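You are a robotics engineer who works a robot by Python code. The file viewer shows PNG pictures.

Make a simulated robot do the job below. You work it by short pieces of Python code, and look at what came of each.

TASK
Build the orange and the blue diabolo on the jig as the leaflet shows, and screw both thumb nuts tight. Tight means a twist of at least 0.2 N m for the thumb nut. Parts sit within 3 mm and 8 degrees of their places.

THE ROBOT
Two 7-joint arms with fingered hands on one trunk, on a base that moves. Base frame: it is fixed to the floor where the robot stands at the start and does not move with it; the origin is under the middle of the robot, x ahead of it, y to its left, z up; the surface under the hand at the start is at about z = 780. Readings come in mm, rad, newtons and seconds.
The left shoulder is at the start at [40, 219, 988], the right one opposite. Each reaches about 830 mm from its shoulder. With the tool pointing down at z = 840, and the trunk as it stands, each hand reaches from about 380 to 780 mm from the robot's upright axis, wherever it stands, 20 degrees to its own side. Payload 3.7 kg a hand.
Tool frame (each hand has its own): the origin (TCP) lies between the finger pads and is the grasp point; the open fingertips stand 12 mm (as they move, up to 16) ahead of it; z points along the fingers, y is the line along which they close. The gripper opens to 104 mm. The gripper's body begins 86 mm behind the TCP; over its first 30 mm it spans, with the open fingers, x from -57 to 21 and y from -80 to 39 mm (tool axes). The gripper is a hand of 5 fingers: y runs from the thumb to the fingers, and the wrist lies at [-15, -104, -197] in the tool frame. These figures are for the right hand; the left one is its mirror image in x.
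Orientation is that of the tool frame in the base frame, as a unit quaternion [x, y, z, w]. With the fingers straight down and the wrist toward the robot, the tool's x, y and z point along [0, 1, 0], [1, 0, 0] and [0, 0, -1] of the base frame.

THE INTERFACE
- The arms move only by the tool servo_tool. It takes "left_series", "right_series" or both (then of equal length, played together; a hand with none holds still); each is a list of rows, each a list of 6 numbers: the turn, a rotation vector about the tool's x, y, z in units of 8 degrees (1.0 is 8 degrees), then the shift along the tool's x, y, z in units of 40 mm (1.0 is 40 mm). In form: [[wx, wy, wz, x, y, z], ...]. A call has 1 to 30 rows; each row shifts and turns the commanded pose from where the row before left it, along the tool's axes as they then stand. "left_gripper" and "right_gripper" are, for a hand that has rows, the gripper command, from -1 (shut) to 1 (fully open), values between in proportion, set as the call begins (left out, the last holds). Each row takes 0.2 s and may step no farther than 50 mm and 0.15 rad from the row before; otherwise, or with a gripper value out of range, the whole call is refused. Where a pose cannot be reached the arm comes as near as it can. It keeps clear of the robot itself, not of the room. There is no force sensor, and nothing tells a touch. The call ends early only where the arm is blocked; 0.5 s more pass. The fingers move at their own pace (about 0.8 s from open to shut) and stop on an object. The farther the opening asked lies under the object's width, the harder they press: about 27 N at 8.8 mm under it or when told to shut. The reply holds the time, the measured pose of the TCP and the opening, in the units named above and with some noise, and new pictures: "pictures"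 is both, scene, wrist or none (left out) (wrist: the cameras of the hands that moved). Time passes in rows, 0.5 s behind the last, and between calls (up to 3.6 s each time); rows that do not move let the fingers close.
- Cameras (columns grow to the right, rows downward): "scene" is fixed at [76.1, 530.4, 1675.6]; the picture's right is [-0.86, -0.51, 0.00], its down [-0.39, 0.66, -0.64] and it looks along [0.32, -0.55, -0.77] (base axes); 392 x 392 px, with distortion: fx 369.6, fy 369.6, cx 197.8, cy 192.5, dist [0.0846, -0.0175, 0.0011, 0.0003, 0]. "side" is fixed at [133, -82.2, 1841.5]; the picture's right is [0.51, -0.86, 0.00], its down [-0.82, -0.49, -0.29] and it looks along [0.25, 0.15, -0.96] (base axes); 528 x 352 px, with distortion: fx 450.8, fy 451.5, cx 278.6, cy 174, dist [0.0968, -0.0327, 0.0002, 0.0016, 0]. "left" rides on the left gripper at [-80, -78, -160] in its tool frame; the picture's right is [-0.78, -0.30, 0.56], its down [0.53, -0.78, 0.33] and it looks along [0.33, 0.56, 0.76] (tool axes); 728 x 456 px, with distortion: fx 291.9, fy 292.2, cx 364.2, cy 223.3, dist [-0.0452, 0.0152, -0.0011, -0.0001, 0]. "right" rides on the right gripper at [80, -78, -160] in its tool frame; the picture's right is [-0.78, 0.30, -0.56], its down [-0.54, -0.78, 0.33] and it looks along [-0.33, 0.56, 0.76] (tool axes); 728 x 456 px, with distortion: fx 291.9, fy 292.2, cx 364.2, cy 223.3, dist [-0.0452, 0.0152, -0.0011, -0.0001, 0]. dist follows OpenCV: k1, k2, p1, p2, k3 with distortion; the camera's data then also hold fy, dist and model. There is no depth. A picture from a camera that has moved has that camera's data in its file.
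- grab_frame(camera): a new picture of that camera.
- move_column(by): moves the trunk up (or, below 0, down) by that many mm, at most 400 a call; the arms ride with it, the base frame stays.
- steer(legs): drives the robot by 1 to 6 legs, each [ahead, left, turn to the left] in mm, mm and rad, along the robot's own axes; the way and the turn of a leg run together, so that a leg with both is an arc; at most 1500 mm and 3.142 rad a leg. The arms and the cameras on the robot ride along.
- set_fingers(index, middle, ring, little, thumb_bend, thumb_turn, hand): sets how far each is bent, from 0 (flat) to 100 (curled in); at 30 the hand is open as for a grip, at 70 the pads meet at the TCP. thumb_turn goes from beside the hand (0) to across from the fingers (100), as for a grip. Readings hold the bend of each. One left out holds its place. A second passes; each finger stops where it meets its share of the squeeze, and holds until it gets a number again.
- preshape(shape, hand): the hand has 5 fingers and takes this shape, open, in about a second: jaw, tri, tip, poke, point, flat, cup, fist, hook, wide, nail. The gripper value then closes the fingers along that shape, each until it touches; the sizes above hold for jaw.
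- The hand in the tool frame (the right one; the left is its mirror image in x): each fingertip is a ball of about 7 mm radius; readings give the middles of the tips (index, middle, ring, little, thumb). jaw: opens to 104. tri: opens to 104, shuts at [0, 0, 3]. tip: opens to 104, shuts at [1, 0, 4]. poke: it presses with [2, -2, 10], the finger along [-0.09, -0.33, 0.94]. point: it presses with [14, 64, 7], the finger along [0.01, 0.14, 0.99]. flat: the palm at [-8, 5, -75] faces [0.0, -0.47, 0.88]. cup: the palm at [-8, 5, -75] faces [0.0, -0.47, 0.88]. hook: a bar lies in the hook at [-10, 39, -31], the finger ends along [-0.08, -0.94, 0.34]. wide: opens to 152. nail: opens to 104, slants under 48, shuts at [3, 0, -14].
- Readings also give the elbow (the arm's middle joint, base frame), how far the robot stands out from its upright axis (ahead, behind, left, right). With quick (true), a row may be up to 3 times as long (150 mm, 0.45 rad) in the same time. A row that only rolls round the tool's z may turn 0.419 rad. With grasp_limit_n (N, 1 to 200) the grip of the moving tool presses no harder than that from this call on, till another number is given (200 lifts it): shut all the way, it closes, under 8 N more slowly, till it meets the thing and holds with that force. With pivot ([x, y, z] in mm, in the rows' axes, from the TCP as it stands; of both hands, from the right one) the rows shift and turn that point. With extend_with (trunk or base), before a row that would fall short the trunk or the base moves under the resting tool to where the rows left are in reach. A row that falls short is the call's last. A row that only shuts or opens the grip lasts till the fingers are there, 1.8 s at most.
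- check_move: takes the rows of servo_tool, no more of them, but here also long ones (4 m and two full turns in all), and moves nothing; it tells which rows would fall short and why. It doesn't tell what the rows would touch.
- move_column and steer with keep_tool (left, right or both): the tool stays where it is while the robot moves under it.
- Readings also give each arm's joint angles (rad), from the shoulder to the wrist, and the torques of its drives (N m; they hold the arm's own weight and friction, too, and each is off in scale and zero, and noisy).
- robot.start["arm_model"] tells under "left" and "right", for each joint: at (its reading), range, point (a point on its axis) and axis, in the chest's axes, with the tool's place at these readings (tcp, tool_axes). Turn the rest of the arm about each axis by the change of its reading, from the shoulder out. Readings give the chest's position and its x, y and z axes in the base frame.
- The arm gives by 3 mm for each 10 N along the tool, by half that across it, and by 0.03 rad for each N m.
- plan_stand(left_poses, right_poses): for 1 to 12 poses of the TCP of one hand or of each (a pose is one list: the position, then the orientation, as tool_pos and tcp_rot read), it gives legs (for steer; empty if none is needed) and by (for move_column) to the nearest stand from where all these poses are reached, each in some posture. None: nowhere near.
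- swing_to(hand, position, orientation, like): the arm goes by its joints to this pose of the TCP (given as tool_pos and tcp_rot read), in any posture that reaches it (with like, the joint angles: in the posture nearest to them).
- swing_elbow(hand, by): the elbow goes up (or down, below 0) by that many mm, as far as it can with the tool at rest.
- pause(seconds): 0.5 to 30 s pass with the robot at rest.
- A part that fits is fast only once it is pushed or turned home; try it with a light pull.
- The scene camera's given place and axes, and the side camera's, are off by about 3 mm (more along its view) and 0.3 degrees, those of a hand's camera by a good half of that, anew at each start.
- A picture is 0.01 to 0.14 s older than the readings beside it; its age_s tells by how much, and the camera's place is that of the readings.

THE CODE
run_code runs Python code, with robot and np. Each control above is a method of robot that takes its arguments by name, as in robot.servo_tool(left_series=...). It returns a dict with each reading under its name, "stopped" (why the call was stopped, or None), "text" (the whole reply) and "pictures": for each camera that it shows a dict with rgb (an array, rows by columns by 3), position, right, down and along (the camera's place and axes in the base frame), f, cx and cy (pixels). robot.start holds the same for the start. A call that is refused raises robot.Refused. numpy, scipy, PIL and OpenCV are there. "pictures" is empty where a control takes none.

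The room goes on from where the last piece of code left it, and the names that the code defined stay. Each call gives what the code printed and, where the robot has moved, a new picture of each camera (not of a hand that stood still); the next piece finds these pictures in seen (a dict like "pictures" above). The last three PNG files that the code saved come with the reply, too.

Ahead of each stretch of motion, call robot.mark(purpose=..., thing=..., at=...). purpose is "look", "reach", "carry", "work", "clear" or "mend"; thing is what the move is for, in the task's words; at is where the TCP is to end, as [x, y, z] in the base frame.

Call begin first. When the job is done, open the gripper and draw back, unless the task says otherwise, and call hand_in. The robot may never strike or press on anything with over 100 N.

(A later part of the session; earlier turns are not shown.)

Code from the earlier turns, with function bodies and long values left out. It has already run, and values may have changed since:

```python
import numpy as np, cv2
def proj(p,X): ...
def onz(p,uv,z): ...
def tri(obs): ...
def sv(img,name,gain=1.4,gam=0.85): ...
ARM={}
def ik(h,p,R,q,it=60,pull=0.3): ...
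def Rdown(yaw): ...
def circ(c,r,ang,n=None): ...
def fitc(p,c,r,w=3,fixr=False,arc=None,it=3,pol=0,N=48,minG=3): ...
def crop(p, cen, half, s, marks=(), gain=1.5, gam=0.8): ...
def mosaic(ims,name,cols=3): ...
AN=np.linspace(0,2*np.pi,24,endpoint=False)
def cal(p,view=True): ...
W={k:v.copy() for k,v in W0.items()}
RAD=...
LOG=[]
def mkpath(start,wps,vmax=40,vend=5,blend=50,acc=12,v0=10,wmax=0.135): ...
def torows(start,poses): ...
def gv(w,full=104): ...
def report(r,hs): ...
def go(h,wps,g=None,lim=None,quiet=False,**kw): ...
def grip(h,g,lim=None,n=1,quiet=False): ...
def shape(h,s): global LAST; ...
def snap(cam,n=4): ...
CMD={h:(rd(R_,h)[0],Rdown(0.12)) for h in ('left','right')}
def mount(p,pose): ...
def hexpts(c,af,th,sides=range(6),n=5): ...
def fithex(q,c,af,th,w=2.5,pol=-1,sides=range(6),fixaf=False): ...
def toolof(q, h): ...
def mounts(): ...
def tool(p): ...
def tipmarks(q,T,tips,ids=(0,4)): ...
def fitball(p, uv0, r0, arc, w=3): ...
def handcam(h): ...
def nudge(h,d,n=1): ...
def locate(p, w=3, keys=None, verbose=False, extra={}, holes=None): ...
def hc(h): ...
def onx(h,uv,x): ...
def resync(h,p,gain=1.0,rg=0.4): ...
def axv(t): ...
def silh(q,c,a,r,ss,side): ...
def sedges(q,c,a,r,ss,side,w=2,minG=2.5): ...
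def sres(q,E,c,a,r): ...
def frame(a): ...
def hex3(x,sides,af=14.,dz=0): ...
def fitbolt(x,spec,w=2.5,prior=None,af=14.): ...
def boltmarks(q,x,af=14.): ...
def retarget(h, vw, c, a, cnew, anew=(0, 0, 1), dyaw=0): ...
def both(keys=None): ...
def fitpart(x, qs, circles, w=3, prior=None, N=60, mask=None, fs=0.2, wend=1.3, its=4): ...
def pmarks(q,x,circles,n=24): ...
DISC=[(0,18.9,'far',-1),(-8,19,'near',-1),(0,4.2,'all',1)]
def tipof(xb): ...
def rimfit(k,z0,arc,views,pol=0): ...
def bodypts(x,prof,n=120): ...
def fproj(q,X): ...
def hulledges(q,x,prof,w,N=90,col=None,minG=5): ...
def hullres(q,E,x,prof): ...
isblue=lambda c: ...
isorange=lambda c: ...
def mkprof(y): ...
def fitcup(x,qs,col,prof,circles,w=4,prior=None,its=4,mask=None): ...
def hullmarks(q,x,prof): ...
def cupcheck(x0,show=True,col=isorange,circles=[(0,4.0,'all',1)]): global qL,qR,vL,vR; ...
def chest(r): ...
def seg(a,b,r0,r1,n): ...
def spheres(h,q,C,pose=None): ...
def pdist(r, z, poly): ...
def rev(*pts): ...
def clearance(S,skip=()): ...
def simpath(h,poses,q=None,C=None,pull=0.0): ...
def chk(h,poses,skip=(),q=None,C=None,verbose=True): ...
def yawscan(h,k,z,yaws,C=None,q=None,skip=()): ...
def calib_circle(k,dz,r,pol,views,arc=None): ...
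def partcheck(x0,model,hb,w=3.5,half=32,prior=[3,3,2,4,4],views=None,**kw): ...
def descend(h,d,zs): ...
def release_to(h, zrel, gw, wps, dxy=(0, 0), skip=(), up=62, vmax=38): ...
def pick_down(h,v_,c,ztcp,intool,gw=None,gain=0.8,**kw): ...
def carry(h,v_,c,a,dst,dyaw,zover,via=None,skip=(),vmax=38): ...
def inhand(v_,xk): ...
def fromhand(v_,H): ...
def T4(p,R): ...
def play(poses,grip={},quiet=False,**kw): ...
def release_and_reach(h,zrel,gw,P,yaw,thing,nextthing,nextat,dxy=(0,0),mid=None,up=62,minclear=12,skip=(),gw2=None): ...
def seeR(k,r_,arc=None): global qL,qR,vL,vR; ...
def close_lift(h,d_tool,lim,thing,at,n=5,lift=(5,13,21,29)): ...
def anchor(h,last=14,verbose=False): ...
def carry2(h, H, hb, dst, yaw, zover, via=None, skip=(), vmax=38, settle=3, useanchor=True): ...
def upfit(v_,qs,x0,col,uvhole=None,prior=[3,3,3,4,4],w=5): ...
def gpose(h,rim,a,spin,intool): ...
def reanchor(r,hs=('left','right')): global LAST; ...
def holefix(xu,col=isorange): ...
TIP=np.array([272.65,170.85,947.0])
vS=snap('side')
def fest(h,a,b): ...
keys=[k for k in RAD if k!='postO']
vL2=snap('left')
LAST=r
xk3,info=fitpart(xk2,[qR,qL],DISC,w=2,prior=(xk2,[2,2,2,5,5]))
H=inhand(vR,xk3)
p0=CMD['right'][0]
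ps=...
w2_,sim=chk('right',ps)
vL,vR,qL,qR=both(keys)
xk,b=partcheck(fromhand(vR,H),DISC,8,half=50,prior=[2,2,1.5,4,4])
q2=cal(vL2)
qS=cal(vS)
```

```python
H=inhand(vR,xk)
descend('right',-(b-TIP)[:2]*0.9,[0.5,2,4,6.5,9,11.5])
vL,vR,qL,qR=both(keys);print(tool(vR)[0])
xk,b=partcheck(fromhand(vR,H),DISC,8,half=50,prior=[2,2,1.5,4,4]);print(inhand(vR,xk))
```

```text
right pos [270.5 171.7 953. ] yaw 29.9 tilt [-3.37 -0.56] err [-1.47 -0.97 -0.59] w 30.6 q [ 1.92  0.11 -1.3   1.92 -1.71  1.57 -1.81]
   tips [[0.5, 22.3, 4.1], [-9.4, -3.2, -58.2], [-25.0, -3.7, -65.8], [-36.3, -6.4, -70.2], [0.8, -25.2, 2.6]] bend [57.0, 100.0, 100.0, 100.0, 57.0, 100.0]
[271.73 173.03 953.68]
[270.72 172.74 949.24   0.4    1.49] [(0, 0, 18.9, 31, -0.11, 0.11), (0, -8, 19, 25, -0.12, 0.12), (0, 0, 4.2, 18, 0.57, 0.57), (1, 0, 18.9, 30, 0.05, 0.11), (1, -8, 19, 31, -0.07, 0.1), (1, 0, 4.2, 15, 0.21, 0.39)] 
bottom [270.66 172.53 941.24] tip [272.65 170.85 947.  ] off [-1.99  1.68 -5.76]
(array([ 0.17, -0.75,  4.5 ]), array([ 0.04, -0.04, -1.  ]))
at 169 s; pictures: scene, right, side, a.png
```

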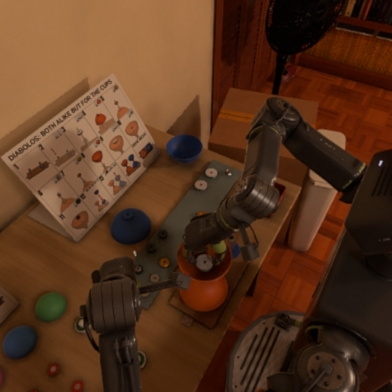

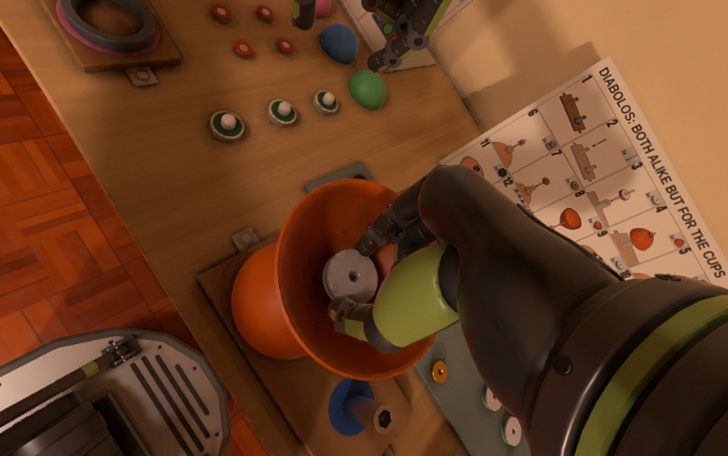

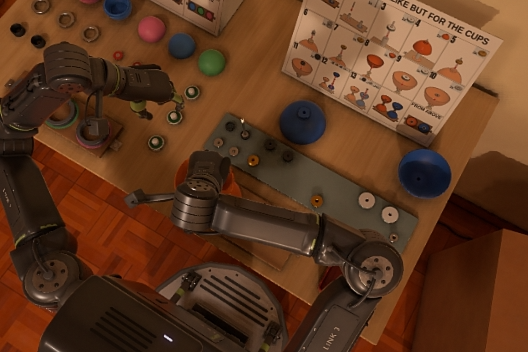

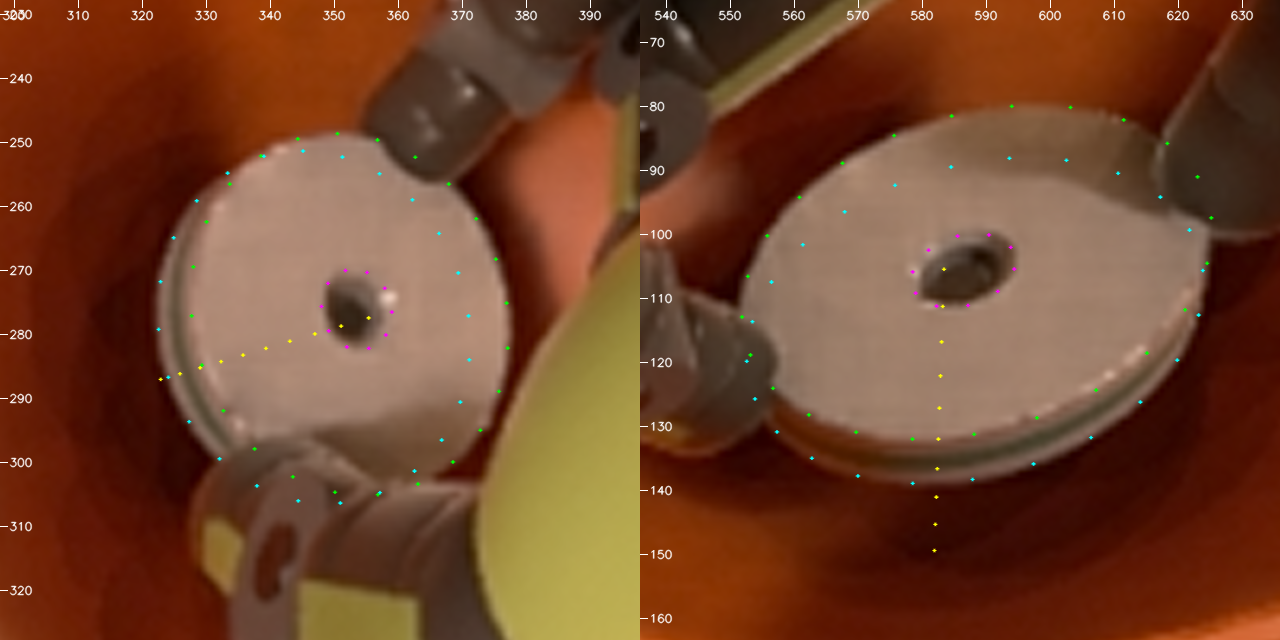

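```python
yawscan('left','sw1',800,[-50,-60,-70,-80,-90,-100,-110])
yawscan('left','sw2',800,[-80,-90,-100,-110])
print(LAST['left_joint angles'],ARM['left']['rng'])
# screwing range at post O, from this stand
def yawrange(h,P,C,q0,y0,step=10,mgmin=0.06,lim=200):
    out={}
    for sgn in(1,-1):
        q=q0.copy()
        for y in np.arange(y0,y0+sgn*lim,sgn*step):
            q,err,mg,pts=ik(h,C[1].T@(P-C[0]),C[1].T@Rdown(y),q,it=30,pull=0.1)
            if err>1 or mg<mgmin: break
            out[int(y)]=(q.round(2),round(mg,2),(pts[3]@C[1].T+C[0]).round())
    return dict(sorted(out.items()))
C=chest(LAST)
for h,y0 in(('left',-40),('right',30)):
    o=yawrange(h,np.r_[TIP[:2],947],C,np.array(LAST[h+'_joint angles']),y0);print(h,min(o),max(o))
    for y in list(o)[::3]: print('  ',y,*o[y])
```

```text
left sw1 -50 err 0 mg 0.55 elbow [148. 536. 904.] [(3, 'O', 45), (16, 'table', 7), (17, 'b2', 36)]
left sw1 -60 err 0 mg 0.62 elbow [153. 530. 900.] [(12, 'table', 7), (16, 'b2', 36), (23, 'O', 44)]
left sw1 -70 err 0 mg 0.65 elbow [162. 523. 897.] [(9, 'table', 7), (13, 'b2', 35), (42, 'O', 44)]
left sw1 -80 err 0 mg 0.57 elbow [172. 514. 896.] [(8, 'table', 7), (9, 'b2', 34), (60, 'O', 44)]
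left sw1 -90 err 0 mg 0.48 elbow [184. 504. 896.] [(3, 'b2', 34), (8, 'table', 7), (70, 'O', 37)]
left sw1 -100 err 0 mg 0.39 elbow [196. 492. 898.] [(2, 'b2', 34), (10, 'table', 7), (65, 'O', 37)]
left sw1 -110 err 0 mg 0.29 elbow [209. 480. 901.] [(6, 'b2', 34), (13, 'table', 7), (61, 'O', 37)]
left sw2 -80 err 0 mg 0.60 elbow [193. 493. 892.] [(-8, 'b2', 29), (4, 'table', 7), (18, 'O', 44)]
left sw2 -90 err 0 mg 0.52 elbow [203. 482. 892.] [(-5, 'b2', 29), (4, 'table', 7), (36, 'O', 44)]
left sw2 -100 err 0 mg 0.43 elbow [214. 470. 894.] [(-3, 'b2', 28), (6, 'table', 7), (54, 'O', 44)]
left sw2 -110 err 0 mg 0.33 elbow [225. 458. 898.] [(-3, 'b2', 28), (10, 'table', 7), (53, 'O', 37)]
[1.395, 1.093, -0.651, 1.932, 1.703, -1.672, 0.119] [[-1.15  2.97]
 [-0.4   2.57]
 [-2.57  2.57]
 [ 0.03  2.51]
 [-2.86  2.86]
 [-2.01  2.01]
 [-3.    3.  ]]
left -170 100
   -170 [ 1.81  0.53 -1.4   1.65  2.48 -1.92 -1.58] 0.09 [ 251.  426. 1061.]
   -140 [ 1.66  0.66 -1.18  1.76  2.36 -1.74 -1.1 ] 0.26 [ 237.  462. 1022.]
   -110 [ 1.58  0.8  -1.05  1.94  2.19 -1.54 -0.62] 0.46 [ 211.  496. 1004.]
   -80 [ 1.58  0.9  -1.    2.13  1.96 -1.4  -0.07] 0.38 [ 187.  520. 1004.]
   -50 [ 1.6   0.9  -0.95  2.3   1.67 -1.49  0.58] 0.21 [ 188.  519. 1009.]
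   -20 [ 1.88  0.83 -1.2   2.39  1.54 -1.61  1.24] 0.12 [ 192.  503. 1067.]
   10 [ 2.25  0.66 -1.58  2.36  1.62 -1.67  1.84] 0.15 [ 182.  460. 1156.]
   40 [ 2.46  0.44 -1.81  2.22  1.84 -1.71  2.31] 0.29 [ 167.  399. 1217.]
   70 [ 2.54  0.26 -1.99  2.03  2.11 -1.74  2.64] 0.27 [ 158.  346. 1244.]
   100 [ 2.57  0.14 -2.16  1.84  2.39 -1.77  2.92] 0.08 [ 157.  311. 1251.]
right -50 80
   -50 [ 2.42 -0.3  -1.78  1.48 -1.09  1.78 -0.71] 0.1 [ 174.  -43. 1212.]
   -20 [ 2.38 -0.14 -1.68  1.73 -1.35  1.61 -1.02] 0.26 [ 192.  -91. 1215.]
   10 [ 2.2   0.04 -1.55  1.91 -1.6   1.49 -1.41] 0.44 [ 230. -147. 1180.]
   40 [ 2.    0.18 -1.42  1.98 -1.69  1.34 -1.95] 0.54 [ 260. -195. 1127.]
   70 [ 1.89  0.27 -1.38  1.91 -1.49  1.15 -2.62] 0.38 [ 268. -221. 1094.]
at 169 s; pictures: none, as the robot has not moved
```

```python
p0,R=CMD['right'];p1=p0+[1.0,-0.9,-6.5]
down=[(p0+[0.6,-0.5,-2],R),(p0+[1.0,-0.9,-4.5],R),(p1,R)]
Pobs=np.array([352,22,972.])
upp=[(p1,R)]*2+mkpath((p1,R),[(p1+[0,0,62],R,20),(np.r_[Pobs[:2]+[-12,22],1010],46,40),(Pobs,48)],vmax=38,vend=3)
chk('right',upp[4:])
Ph=np.r_[W['sw1'][:2],846]
pl=mkpath(CMD['left'],[(Ph+[-8,14,60],-60,40),(Ph+[0,0,3],-62)],vmax=32,vend=3)+[(Ph+[0,0,2-i],Rdown(-62)) for i in range(3)]
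w_,sim=chk('left',pl);print(len(upp),len(pl),sim[-1][3][6])
print([p.round().tolist() for p,R_ in upp])
```

```text
right rows 8 ikerr 0.0 margin 0.40 {'O': (59, 0, 43), 'arm': (95,), 'table': (142, 7, 4), 'B': (151, 7, 40)}
left rows 11 ikerr 0.0 margin 0.36 {'b2': (27, 10, 42), 'table': (30, 10, 7), 'O': (34, 10, 44), 'arm': (46,)}
12 11 [167.11 526.   917.69  55.  ]
[[273.0, 172.0, 947.0], [273.0, 172.0, 947.0], [273.0, 172.0, 962.0], [273.0, 172.0, 987.0], [282.0, 154.0, 1009.0], [299.0, 122.0, 1009.0], [315.0, 91.0, 1010.0], [330.0, 63.0, 1009.0], [341.0, 42.0, 1001.0], [347.0, 31.0, 987.0], [350.0, 25.0, 977.0], [352.0, 22.0, 972.0]]
at 169 s; pictures: none, as the robot has not moved
```

```python
play({'right':down})
robot.mark(purpose='clear',thing='white disc',at=[352,22,972])
play({'right':upp[:5]},{'right':gv(43)},quiet=True)
robot.mark(purpose='reach',thing='steel washer',at=[399,248,800])
play({'right':upp[5:],'left':pl},{'left':gv(33)})
vL,vR,qL,qR=both(keys);print(list(vR['obs']),list(vL['obs']),tool(vL)[0],LAST['left_elbow'])
f=fitc(qL,W['sw1'],11,2.5);T=tool(vL);print(f,T[1].T@(f[0]-T[0]))
x0=np.r_[TIP[:2],935,0,0];xk,info=fitpart(x0,[qR],DISC[:1],w=3,prior=(x0,[.7,.7,3,1,1]));print(xk,info)
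mosaic([crop(qR,proj(qR,TIP)[0],60,7,pmarks(qR,xk,DISC[:1])+[proj(qR,TIP)],1.4),crop(qL,proj(qL,W['sw1'])[0],60,7,[proj(qL,circ(f[0],11,AN))],1.4)],'a.png')
```

```text
right pos [272.3 170.8 945.9] yaw 30.0 tilt [-3.43 -0.67] err [-0.67 -0.97 -1.19] w 30.6 q [ 1.9   0.11 -1.31  1.93 -1.73  1.56 -1.81]
   tips [[0.5, 22.3, 4.1], [-9.4, -3.2, -58.2], [-25.0, -3.7, -65.8], [-36.3, -6.4, -70.2], [0.8, -25.2, 2.6]] bend [57.0, 100.0, 100.0, 100.0, 57.0, 100.0]
right pos [354.2  22.7 970.5] yaw 47.7 tilt [-0.19 -0.17] err [ 2.2  0.7 -1.5] w 42.8 q [ 1.72  0.61 -1.12  1.95 -1.59  1.46 -2.59]
   tips [[0.4, 29.1, 4.4], [-9.3, -2.9, -46.5], [-25.3, -6.6, -55.5], [-37.3, -7.7, -61.9], [0.1, -30.0, 3.5]] bend [53.0, 93.0, 95.0, 96.0, 52.0, 100.0]
left pos [400.2 249.2 845.4] yaw -61.6 tilt [ 0.14 -0.08] err [ 0.81  0.59 -0.6 ] w 33.8 q [ 1.11  0.91 -0.77  1.88  1.57 -1.42 -0.24]
   tips [[0.5, 23.4, 3.9], [9.0, -3.6, -47.1], [24.3, -7.1, -55.6], [35.3, -8.4, -62.8], [-0.2, -24.3, 3.1]] bend [57.0, 93.0, 95.0, 96.0, 57.0, 100.0]
['postB', 'ringB', 'nut1', 'nut2'] ['cf2', 'blueDome', 'cd1', 'nut1', 'nut2'] [399.76 248.87 844.87] [168.3, 524.8, 911.0]
(array([399.18, 248.06, 797.68]), np.float64(11.044170951898698), np.float64(0.1974686780479408), 48) [-1.05  0.34 47.18]
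[272.19 171.04 934.19   0.15  -0.61] [(0, 0, 18.9, 36, -0.0, 0.1)]
at 175 s; pictures: scene, right, left, side, a.png
```

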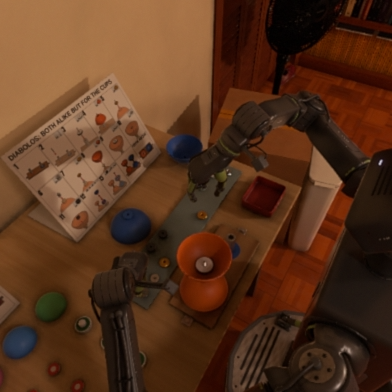

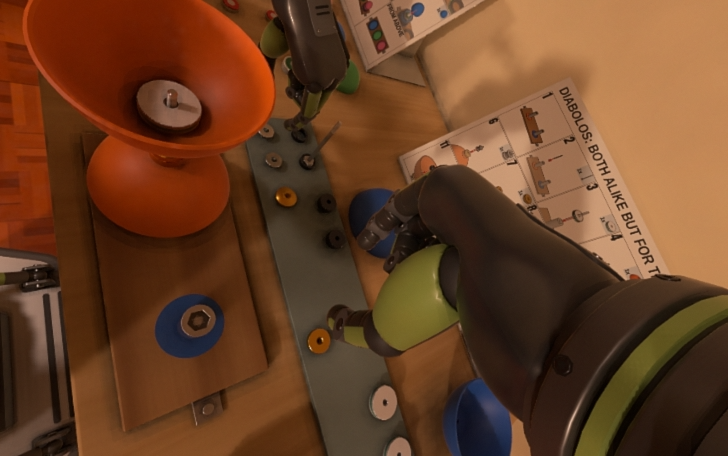

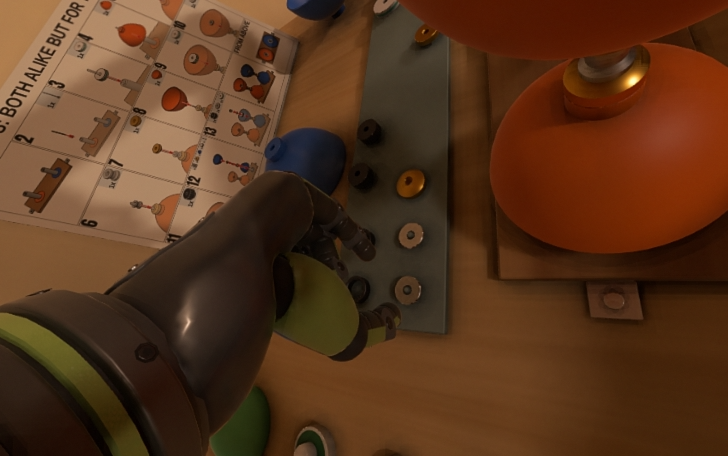

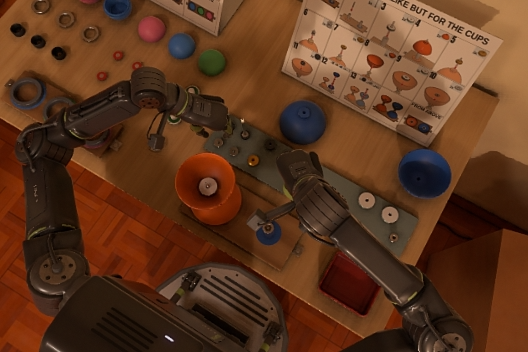

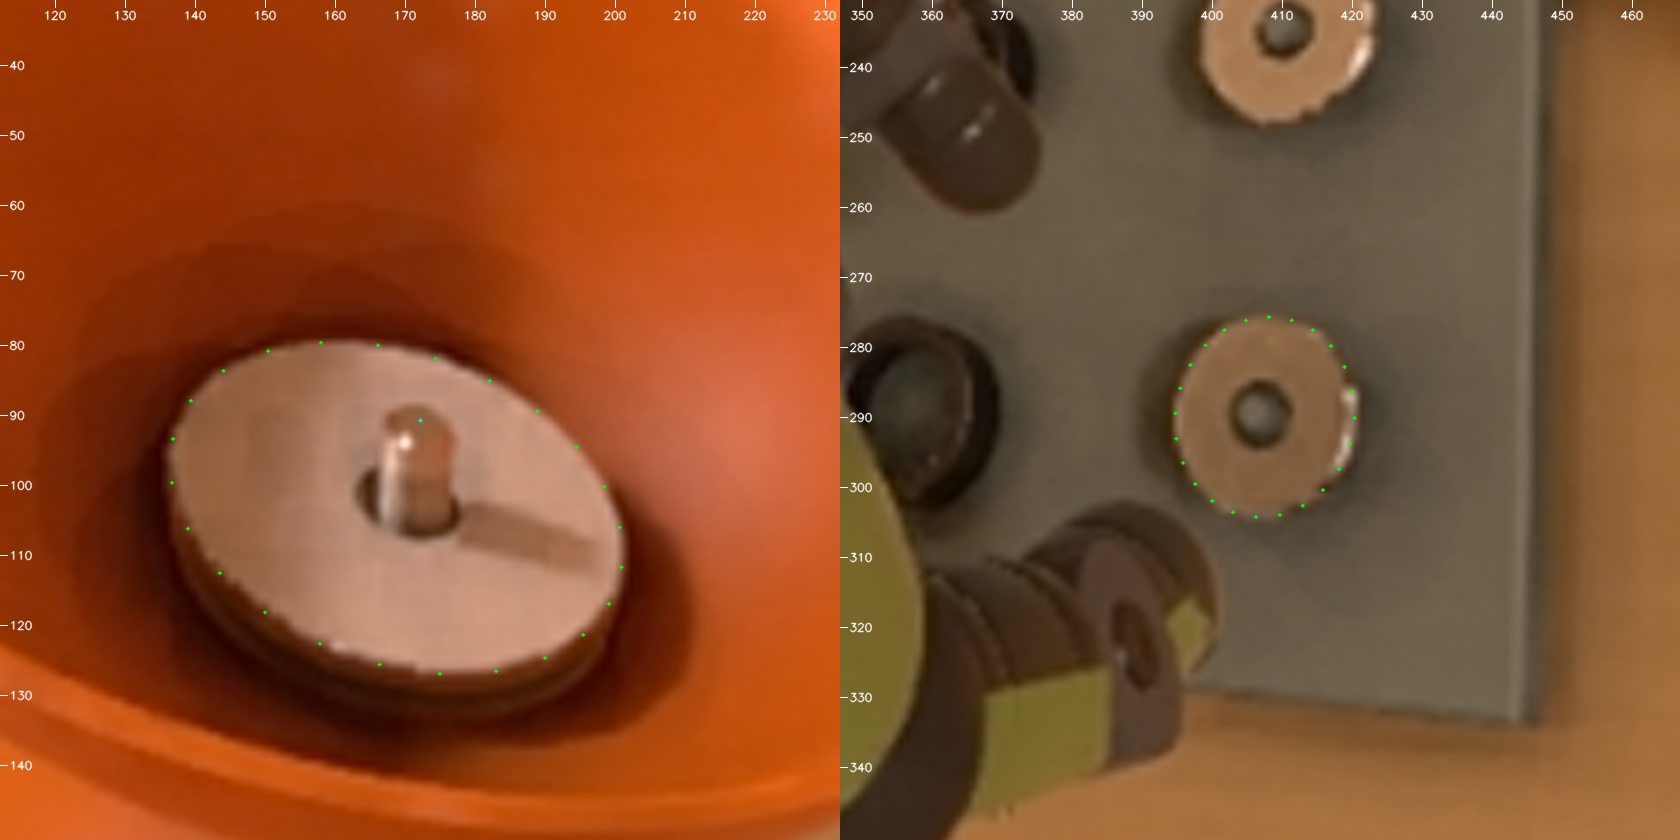

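```python
W['disc2O']=xk[:3].copy()
WASH=[(0,11,'all',-1),(0,3.6,'all',1)]
vS=snap('side');qS=cal(vS);vC=snap('scene');qC=cal(vC)
for k in('sw1','sw2'):
    x0=np.r_[W[k],0,0];xw,info=fitpart(x0,[qL,qR,cal(vL2)],WASH,w=2,prior=(x0,[3,3,3,1,1]));print(k,xw,info)
    if k=='sw1': xw1=xw
mosaic([crop(q,proj(q,xw1[:3])[0],h_,400/h_,pmarks(q,xw1,WASH),1.8) for q,h_ in((qR,20),(qC,14))]+[crop(q,proj(q,xw[:3])[0],h_,400/h_,[],1.8) for q,h_ in((qR,14),(qL,25))],'a.png',cols=2)
```

```text
sw1 [398.87 248.35 798.58  -1.25   0.04] [(0, 0, 11, 45, 0.08, 0.28), (0, 0, 3.6, 23, -0.22, 0.22), (1, 0, 11, 34, -0.08, 0.1), (1, 0, 3.6, 23, -0.0, 0.21), (2, 0, 11, 46, -0.01, 0.17), (2, 0, 3.6, 23, -0.02, 0.11)]
sw2 [399.07 203.53 798.41  -0.94  -1.28] [(0, 0, 11, 46, 0.1, 0.19), (0, 0, 3.6, 23, -0.2, 0.21), (1, 0, 11, 46, -0.01, 0.19), (1, 0, 3.6, 20, 0.25, 0.39), (2, 0, 11, 46, 0.05, 0.2), (2, 0, 3.6, 23, 0.09, 0.2)]
at 175 s; pictures: a.png
```

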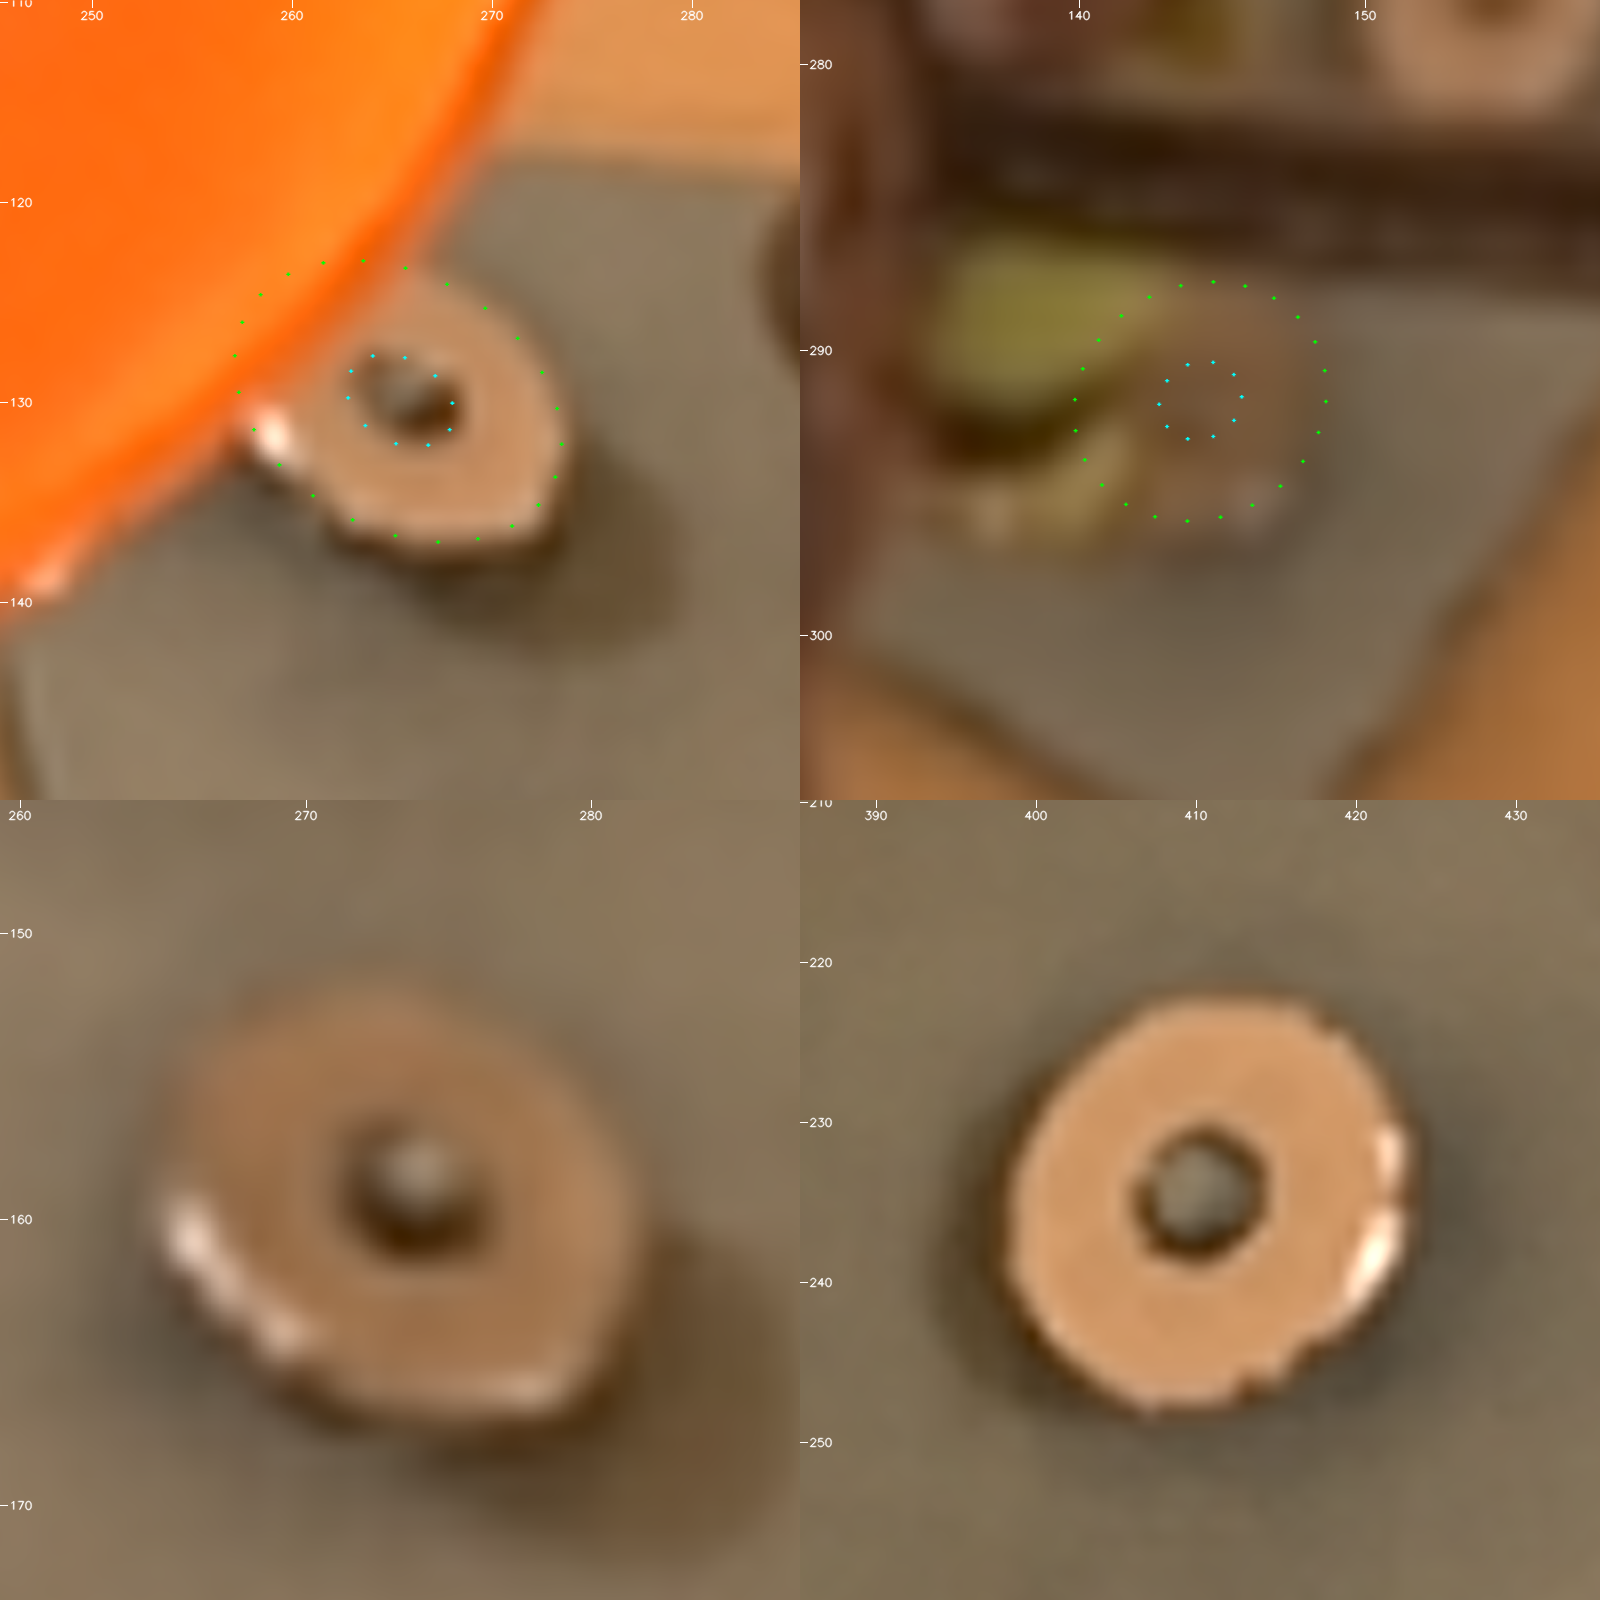

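```python
W['sw1']=np.r_[xw1[:2],798.4];W['sw2']=np.r_[xw[:2],798.4]
f=fitc(qL,W['sw1'],11,2);print(f)
r=pick_down('left',vL,f[0],800.3,[0.0,-1.0])
vL=snap('left');locate(vL,keys=keys,verbose=True);qL=cal(vL);T=tool(vL)
f=fitc(qL,W['sw1'],11,2,pol=-1);print(T[0],f,T[1].T@(f[0]-T[0]),LAST['left_elbow'])
tp=np.array(LAST['left_fingertips'])[[0,4]]@T[1].T+T[0];print(tp);fest('left',LOG[-2],LOG[-1])
vR=snap('right');locate(vR,keys=keys);qR=cal(vR)
mosaic([crop(qL,proj(qL,W['sw1'])[0],50,8,[proj(qL,circ(f[0],11,AN)),proj(qL,tp)],1.6),crop(qR,proj(qR,W['sw1'])[0],40,10,[proj(qR,circ(f[0],11,AN)),proj(qR,tp)],1.6)],'a.png')
```

```text
(array([398.82, 248.16, 798.4 ]), np.float64(11.004686735149095), np.float64(0.19840240908484494), 48)
left pos [400.3 247.8 800.8] yaw -62.1 tilt [ 0.25 -0.06] err [1.01 0.52 0.5 ] w 33.8 q [ 1.    0.93 -0.79  1.89  1.51 -1.33 -0.28]
   tips [[0.5, 23.4, 3.9], [9.0, -3.6, -47.1], [24.3, -7.1, -55.6], [35.3, -8.4, -62.8], [-0.2, -24.3, 3.1]] bend [57.0, 93.0, 95.0, 96.0, 57.0, 100.0]
locate left [-0.19 -0.29 -0.32  1.58 -1.58 -0.97] {'cd1': 0.25, 'nut1': 0.16, 'nut2': 0.14}
[400.44 247.37 799.88] (array([398.84, 248.32, 798.4 ]), np.float64(11.1034658355272), np.float64(0.19055403786675518), 48) [-0.97 -1.59  1.47] [154.3, 523.8, 897.1]
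[[411.79 226.88 796.08]
 [388.96 268.78 796.68]]
dtq [-1.08  0.23  0.47 -0.05  0.12 -0.03 -0.07] F on tool [ 0.5  -0.46  0.68] Jz [ 0.42 -0.02  0.35  0.08  0.04  0.1   0.01] res [-0.7   0.02  0.77 -0.01  0.13  0.17 -0.06]
at 176 s; pictures: scene, left, side, a.png
```

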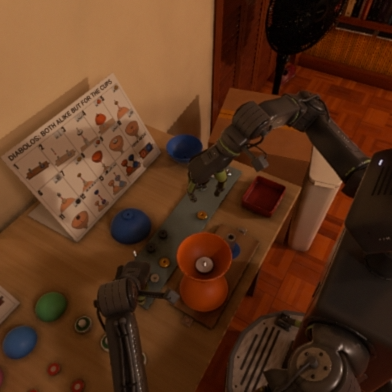

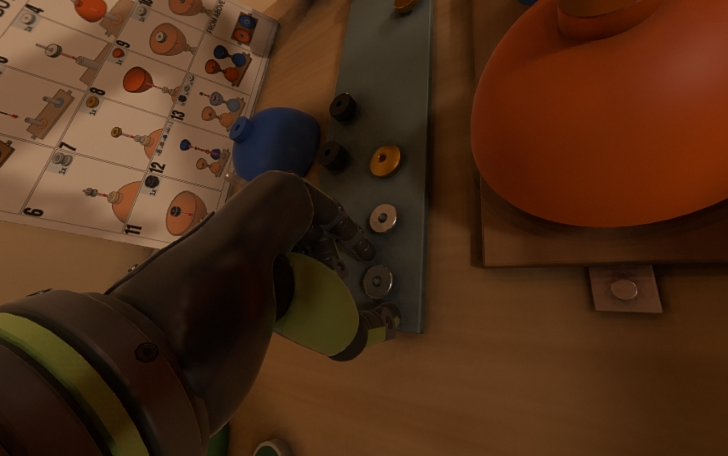

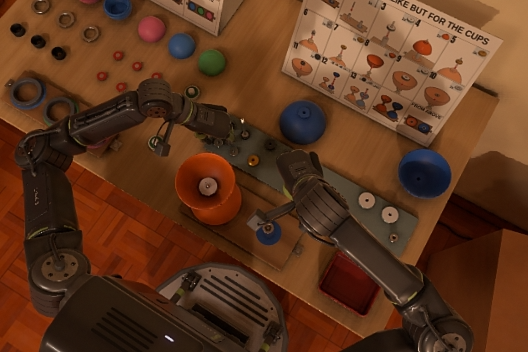

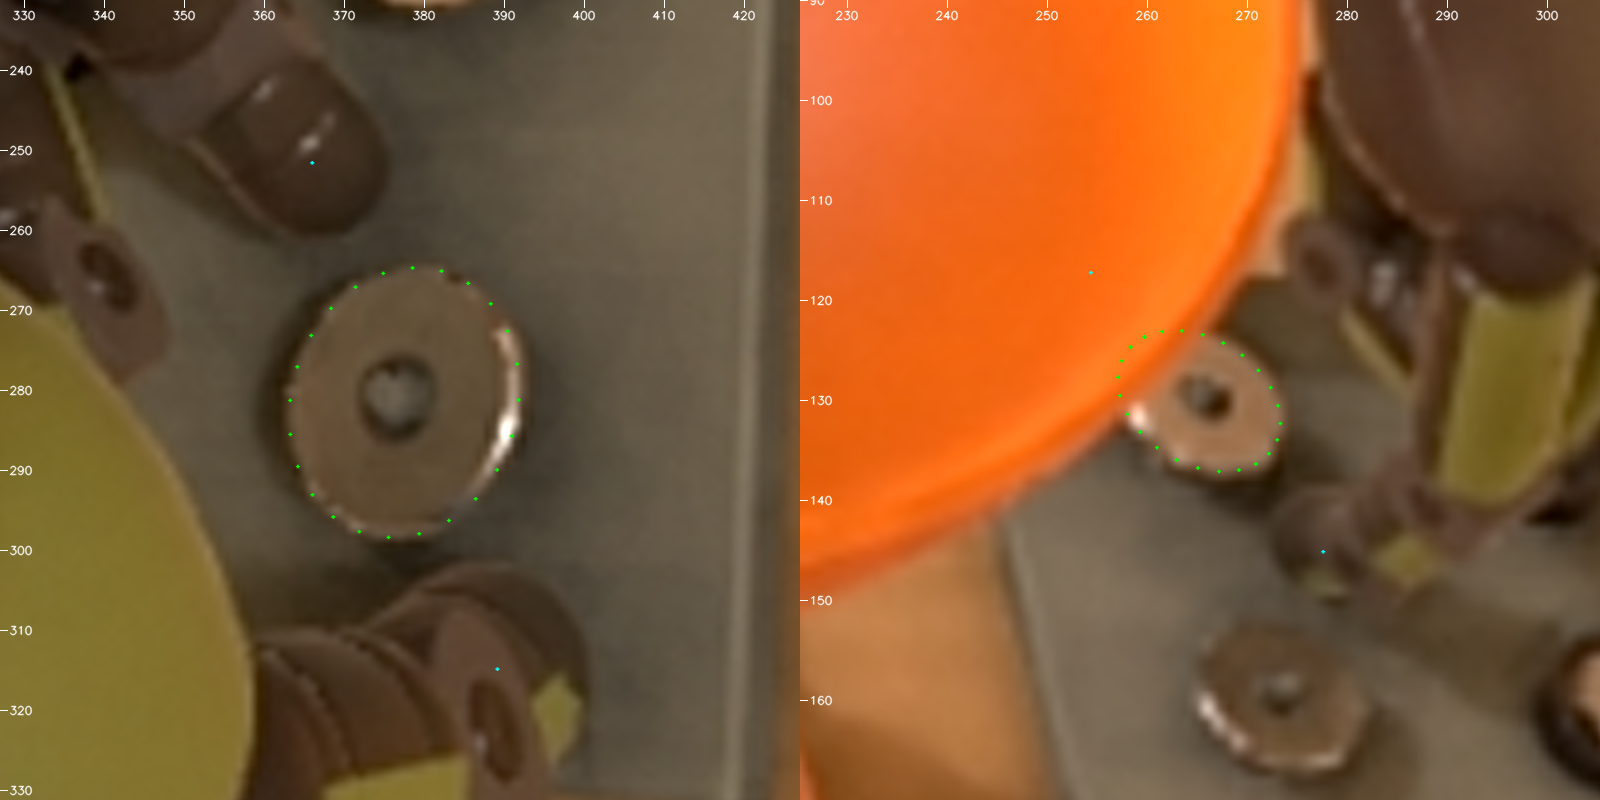

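```python
del RAD['sw1'];keys=[k for k in RAD if k!='postO']
Hw=(np.array([0,-1.2,1.5]),np.array([0,0,-1.]))
vg=close_lift('left',[-0.5,-0.2,0],5,'steel washer',[273,171,946],n=4,lift=(3,8,15,22))
vL,vR,qL,qR=both(keys);T=tool(vL)
x0=fromhand(vL,Hw);xk,info=fitpart(x0,[qL,qR],WASH,w=3,prior=(x0,[2,2,2,8,8]));print(xk,info,inhand(vL,xk))
tp=np.array(LAST['left_fingertips'])[[0,4]]@T[1].T+T[0]
mosaic([crop(cal(vg),proj(qL,xk[:3])[0],40,8,[],1.9),crop(qL,proj(qL,xk[:3])[0],40,8,pmarks(qL,xk,WASH)+[proj(qL,tp)],1.9),crop(qR,proj(qR,xk[:3])[0],32,10,pmarks(qR,xk,WASH)+[proj(qR,tp)],1.6)],'a.png')
```

```text
left pos [398.2 247.2 801.8] yaw -62.1 tilt [ 0.25 -0.06] err [-0.55 -0.02  1.5 ] w 17.1 q [ 1.    0.93 -0.79  1.89  1.51 -1.33 -0.28]
   tips [[-0.5, 14.6, 3.8], [8.1, -2.4, -55.1], [25.3, -5.0, -62.3], [36.2, -7.1, -68.2], [0.1, -17.9, 2.9]] bend [63.0, 98.0, 100.0, 100.0, 62.0, 100.0]
left pos [397.9 248.4 823.3] yaw -62.1 tilt [ 0.25 -0.06] err [-0.85  1.18  1.  ] w 11.4 q [ 1.05  0.92 -0.78  1.89  1.54 -1.38 -0.26]
   tips [[-1.1, 9.8, 3.6], [8.4, -4.6, -49.8], [24.4, -7.2, -58.6], [36.3, -8.2, -64.9], [0.2, -14.1, 2.0]] bend [67.0, 95.0, 97.0, 98.0, 64.0, 100.0]
[396.37 248.86 821.22  -5.64   1.42] [(0, 0, 11, 15, -0.04, 0.53), (0, 0, 3.6, 2, -0.22, 0.22), (1, 0, 11, 25, -0.02, 0.31), (1, 0, 3.6, 12, -0.25, 0.47)] (array([-1.56, -1.56,  2.19]), array([-0.07, -0.07, -1.  ]))
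at 180 s; pictures: scene, left, side, a.png
```

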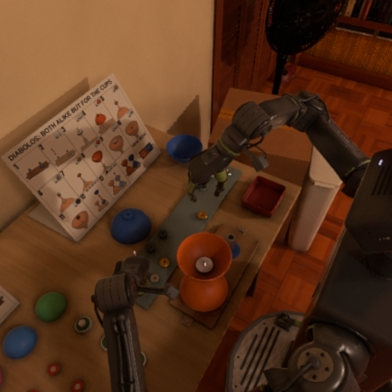

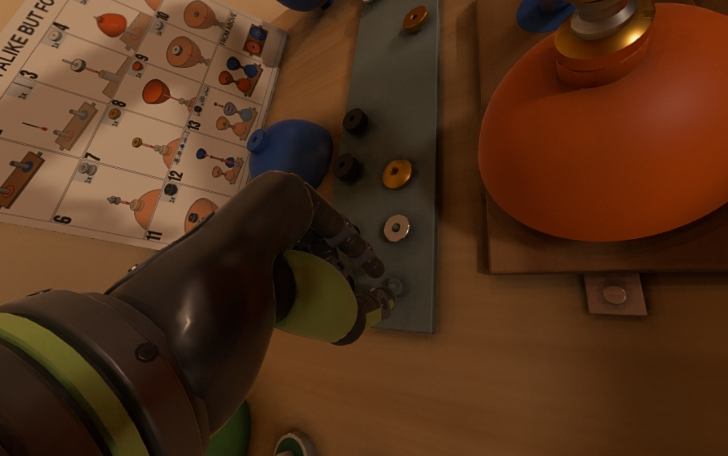

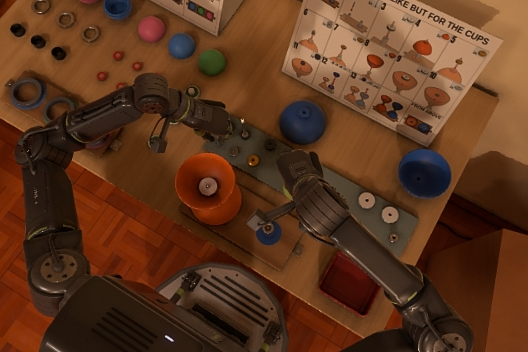

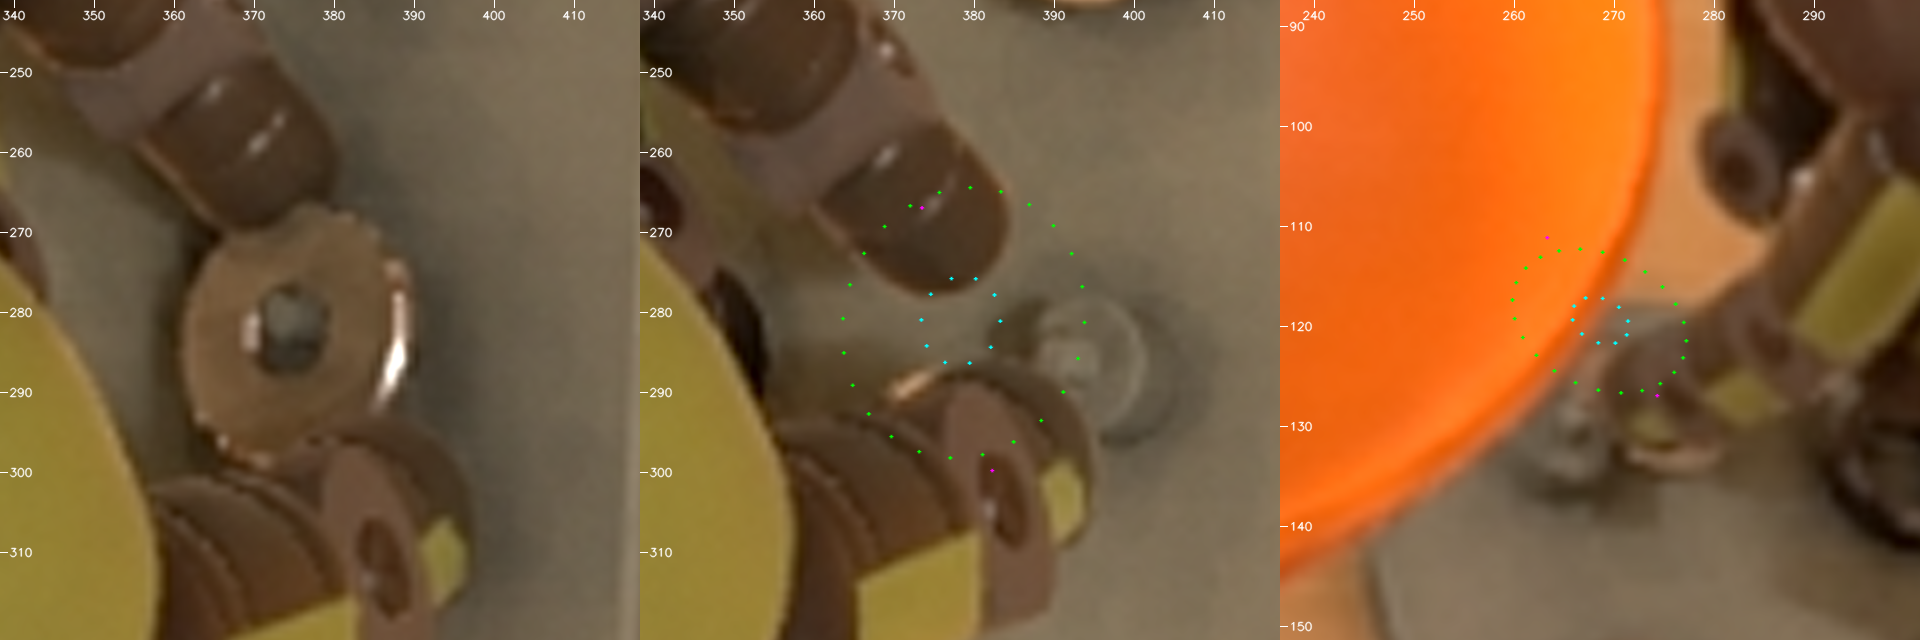

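```python
vL,vR,qL,qR=both(keys);vS=snap('side',8);qS=cal(vS);vC=snap('scene',8);qC=cal(vC)
c=np.r_[W['sw1'][:2]+[10,0],790]
mosaic([crop(q,proj(q,c)[0],h_,400/h_,[proj(q,W['sw1'])],g) for q,h_,g in((qL,50,2.0),(qR,32,1.6),(qS,16,2.2),(qC,20,1.8))],'a.png',cols=2)
```

```text
at 180 s; pictures: a.png
```

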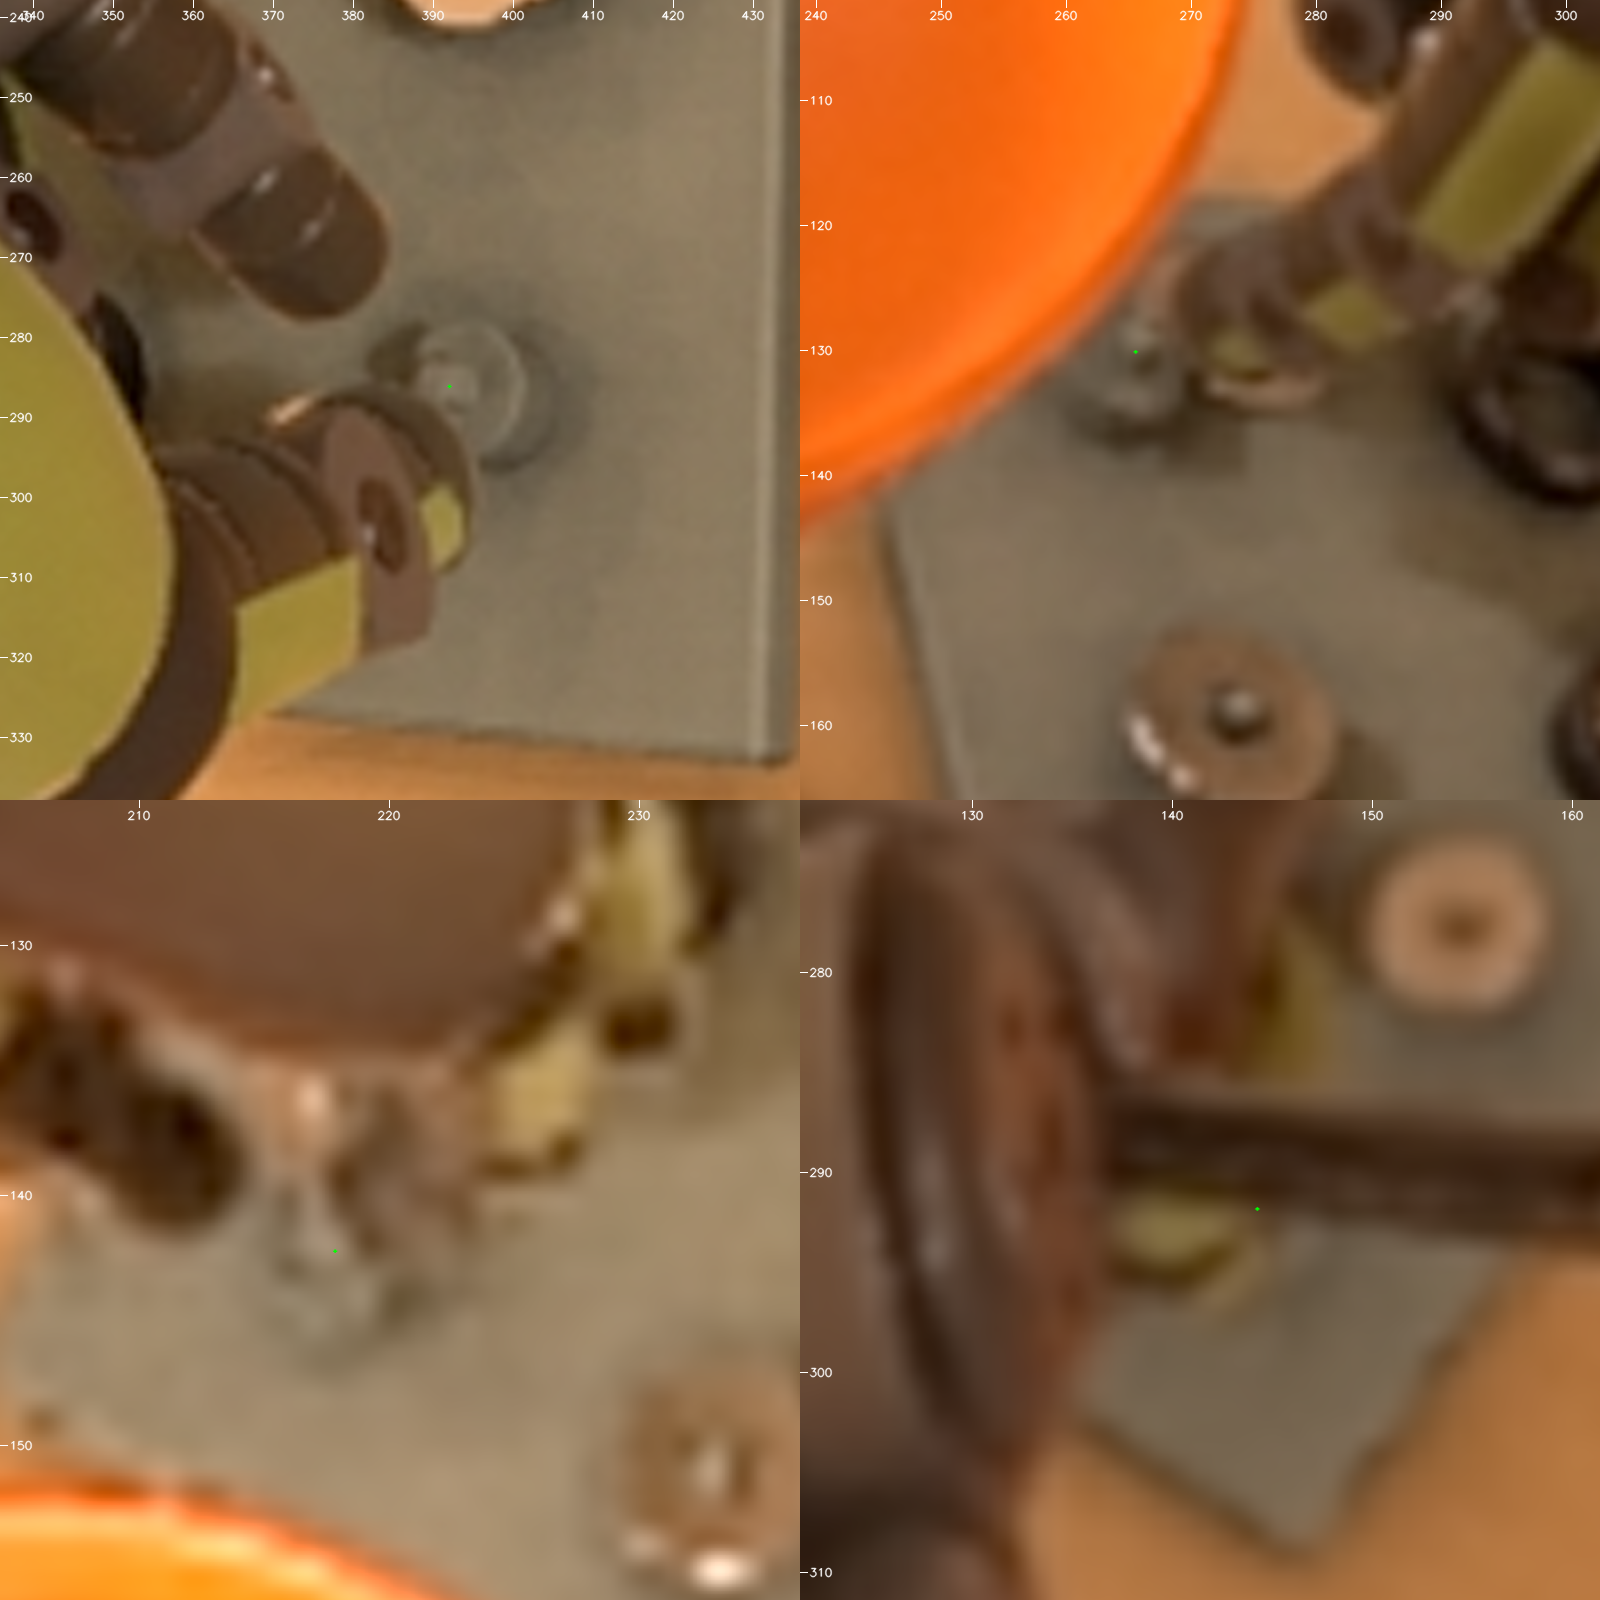

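```python
X,e=tri([(qL,np.array([381,301.])),(qR,np.array([274,127.5]))]);print(X,e,proj(qS,X))
for z in(789,792,795,798): print(z,onz(qL,(381,301),z),onz(qR,(274,127.5),z),onz(qS,(216.5,136.5),z))
T=tool(vL);print(T[0],np.array(LAST['left_fingertips'])[[0,4]]@T[1].T+T[0])
for r in LOG[-4:]: print(r['time_s'],r['left_width'],r['left_bend'],r['left_tool_pos'])
```

```text
[413.61 258.31 789.25] [-1.1   0.04 -1.87  0.81] [[218.13 136.86]]
789 [412.79 258.22 789.  ] [416.89 260.06 789.  ] [412.41 262.41 789.  ]
792 [410.95 258.53 792.  ] [415.37 257.93 792.  ] [411.61 261.43 792.  ]
795 [409.11 258.84 795.  ] [413.85 255.8  795.  ] [410.82 260.45 795.  ]
798 [407.27 259.16 798.  ] [412.33 253.67 798.  ] [410.02 259.46 798.  ]
[398.5  248.19 823.4 ] [[402.12 239.02 819.81]
 [392.11 260.76 821.38]]
175.0 33.8 [57.0, 93.0, 95.0, 96.0, 57.0, 100.0] [400.2, 249.2, 845.4]
176.4 33.8 [57.0, 93.0, 95.0, 96.0, 57.0, 100.0] [400.3, 247.8, 800.8]
178.5 17.1 [63.0, 98.0, 100.0, 100.0, 62.0, 100.0] [398.2, 247.2, 801.8]
179.8 11.4 [67.0, 95.0, 97.0, 98.0, 64.0, 100.0] [397.9, 248.4, 823.3]
at 180 s; pictures: none, as the robot has not moved
```

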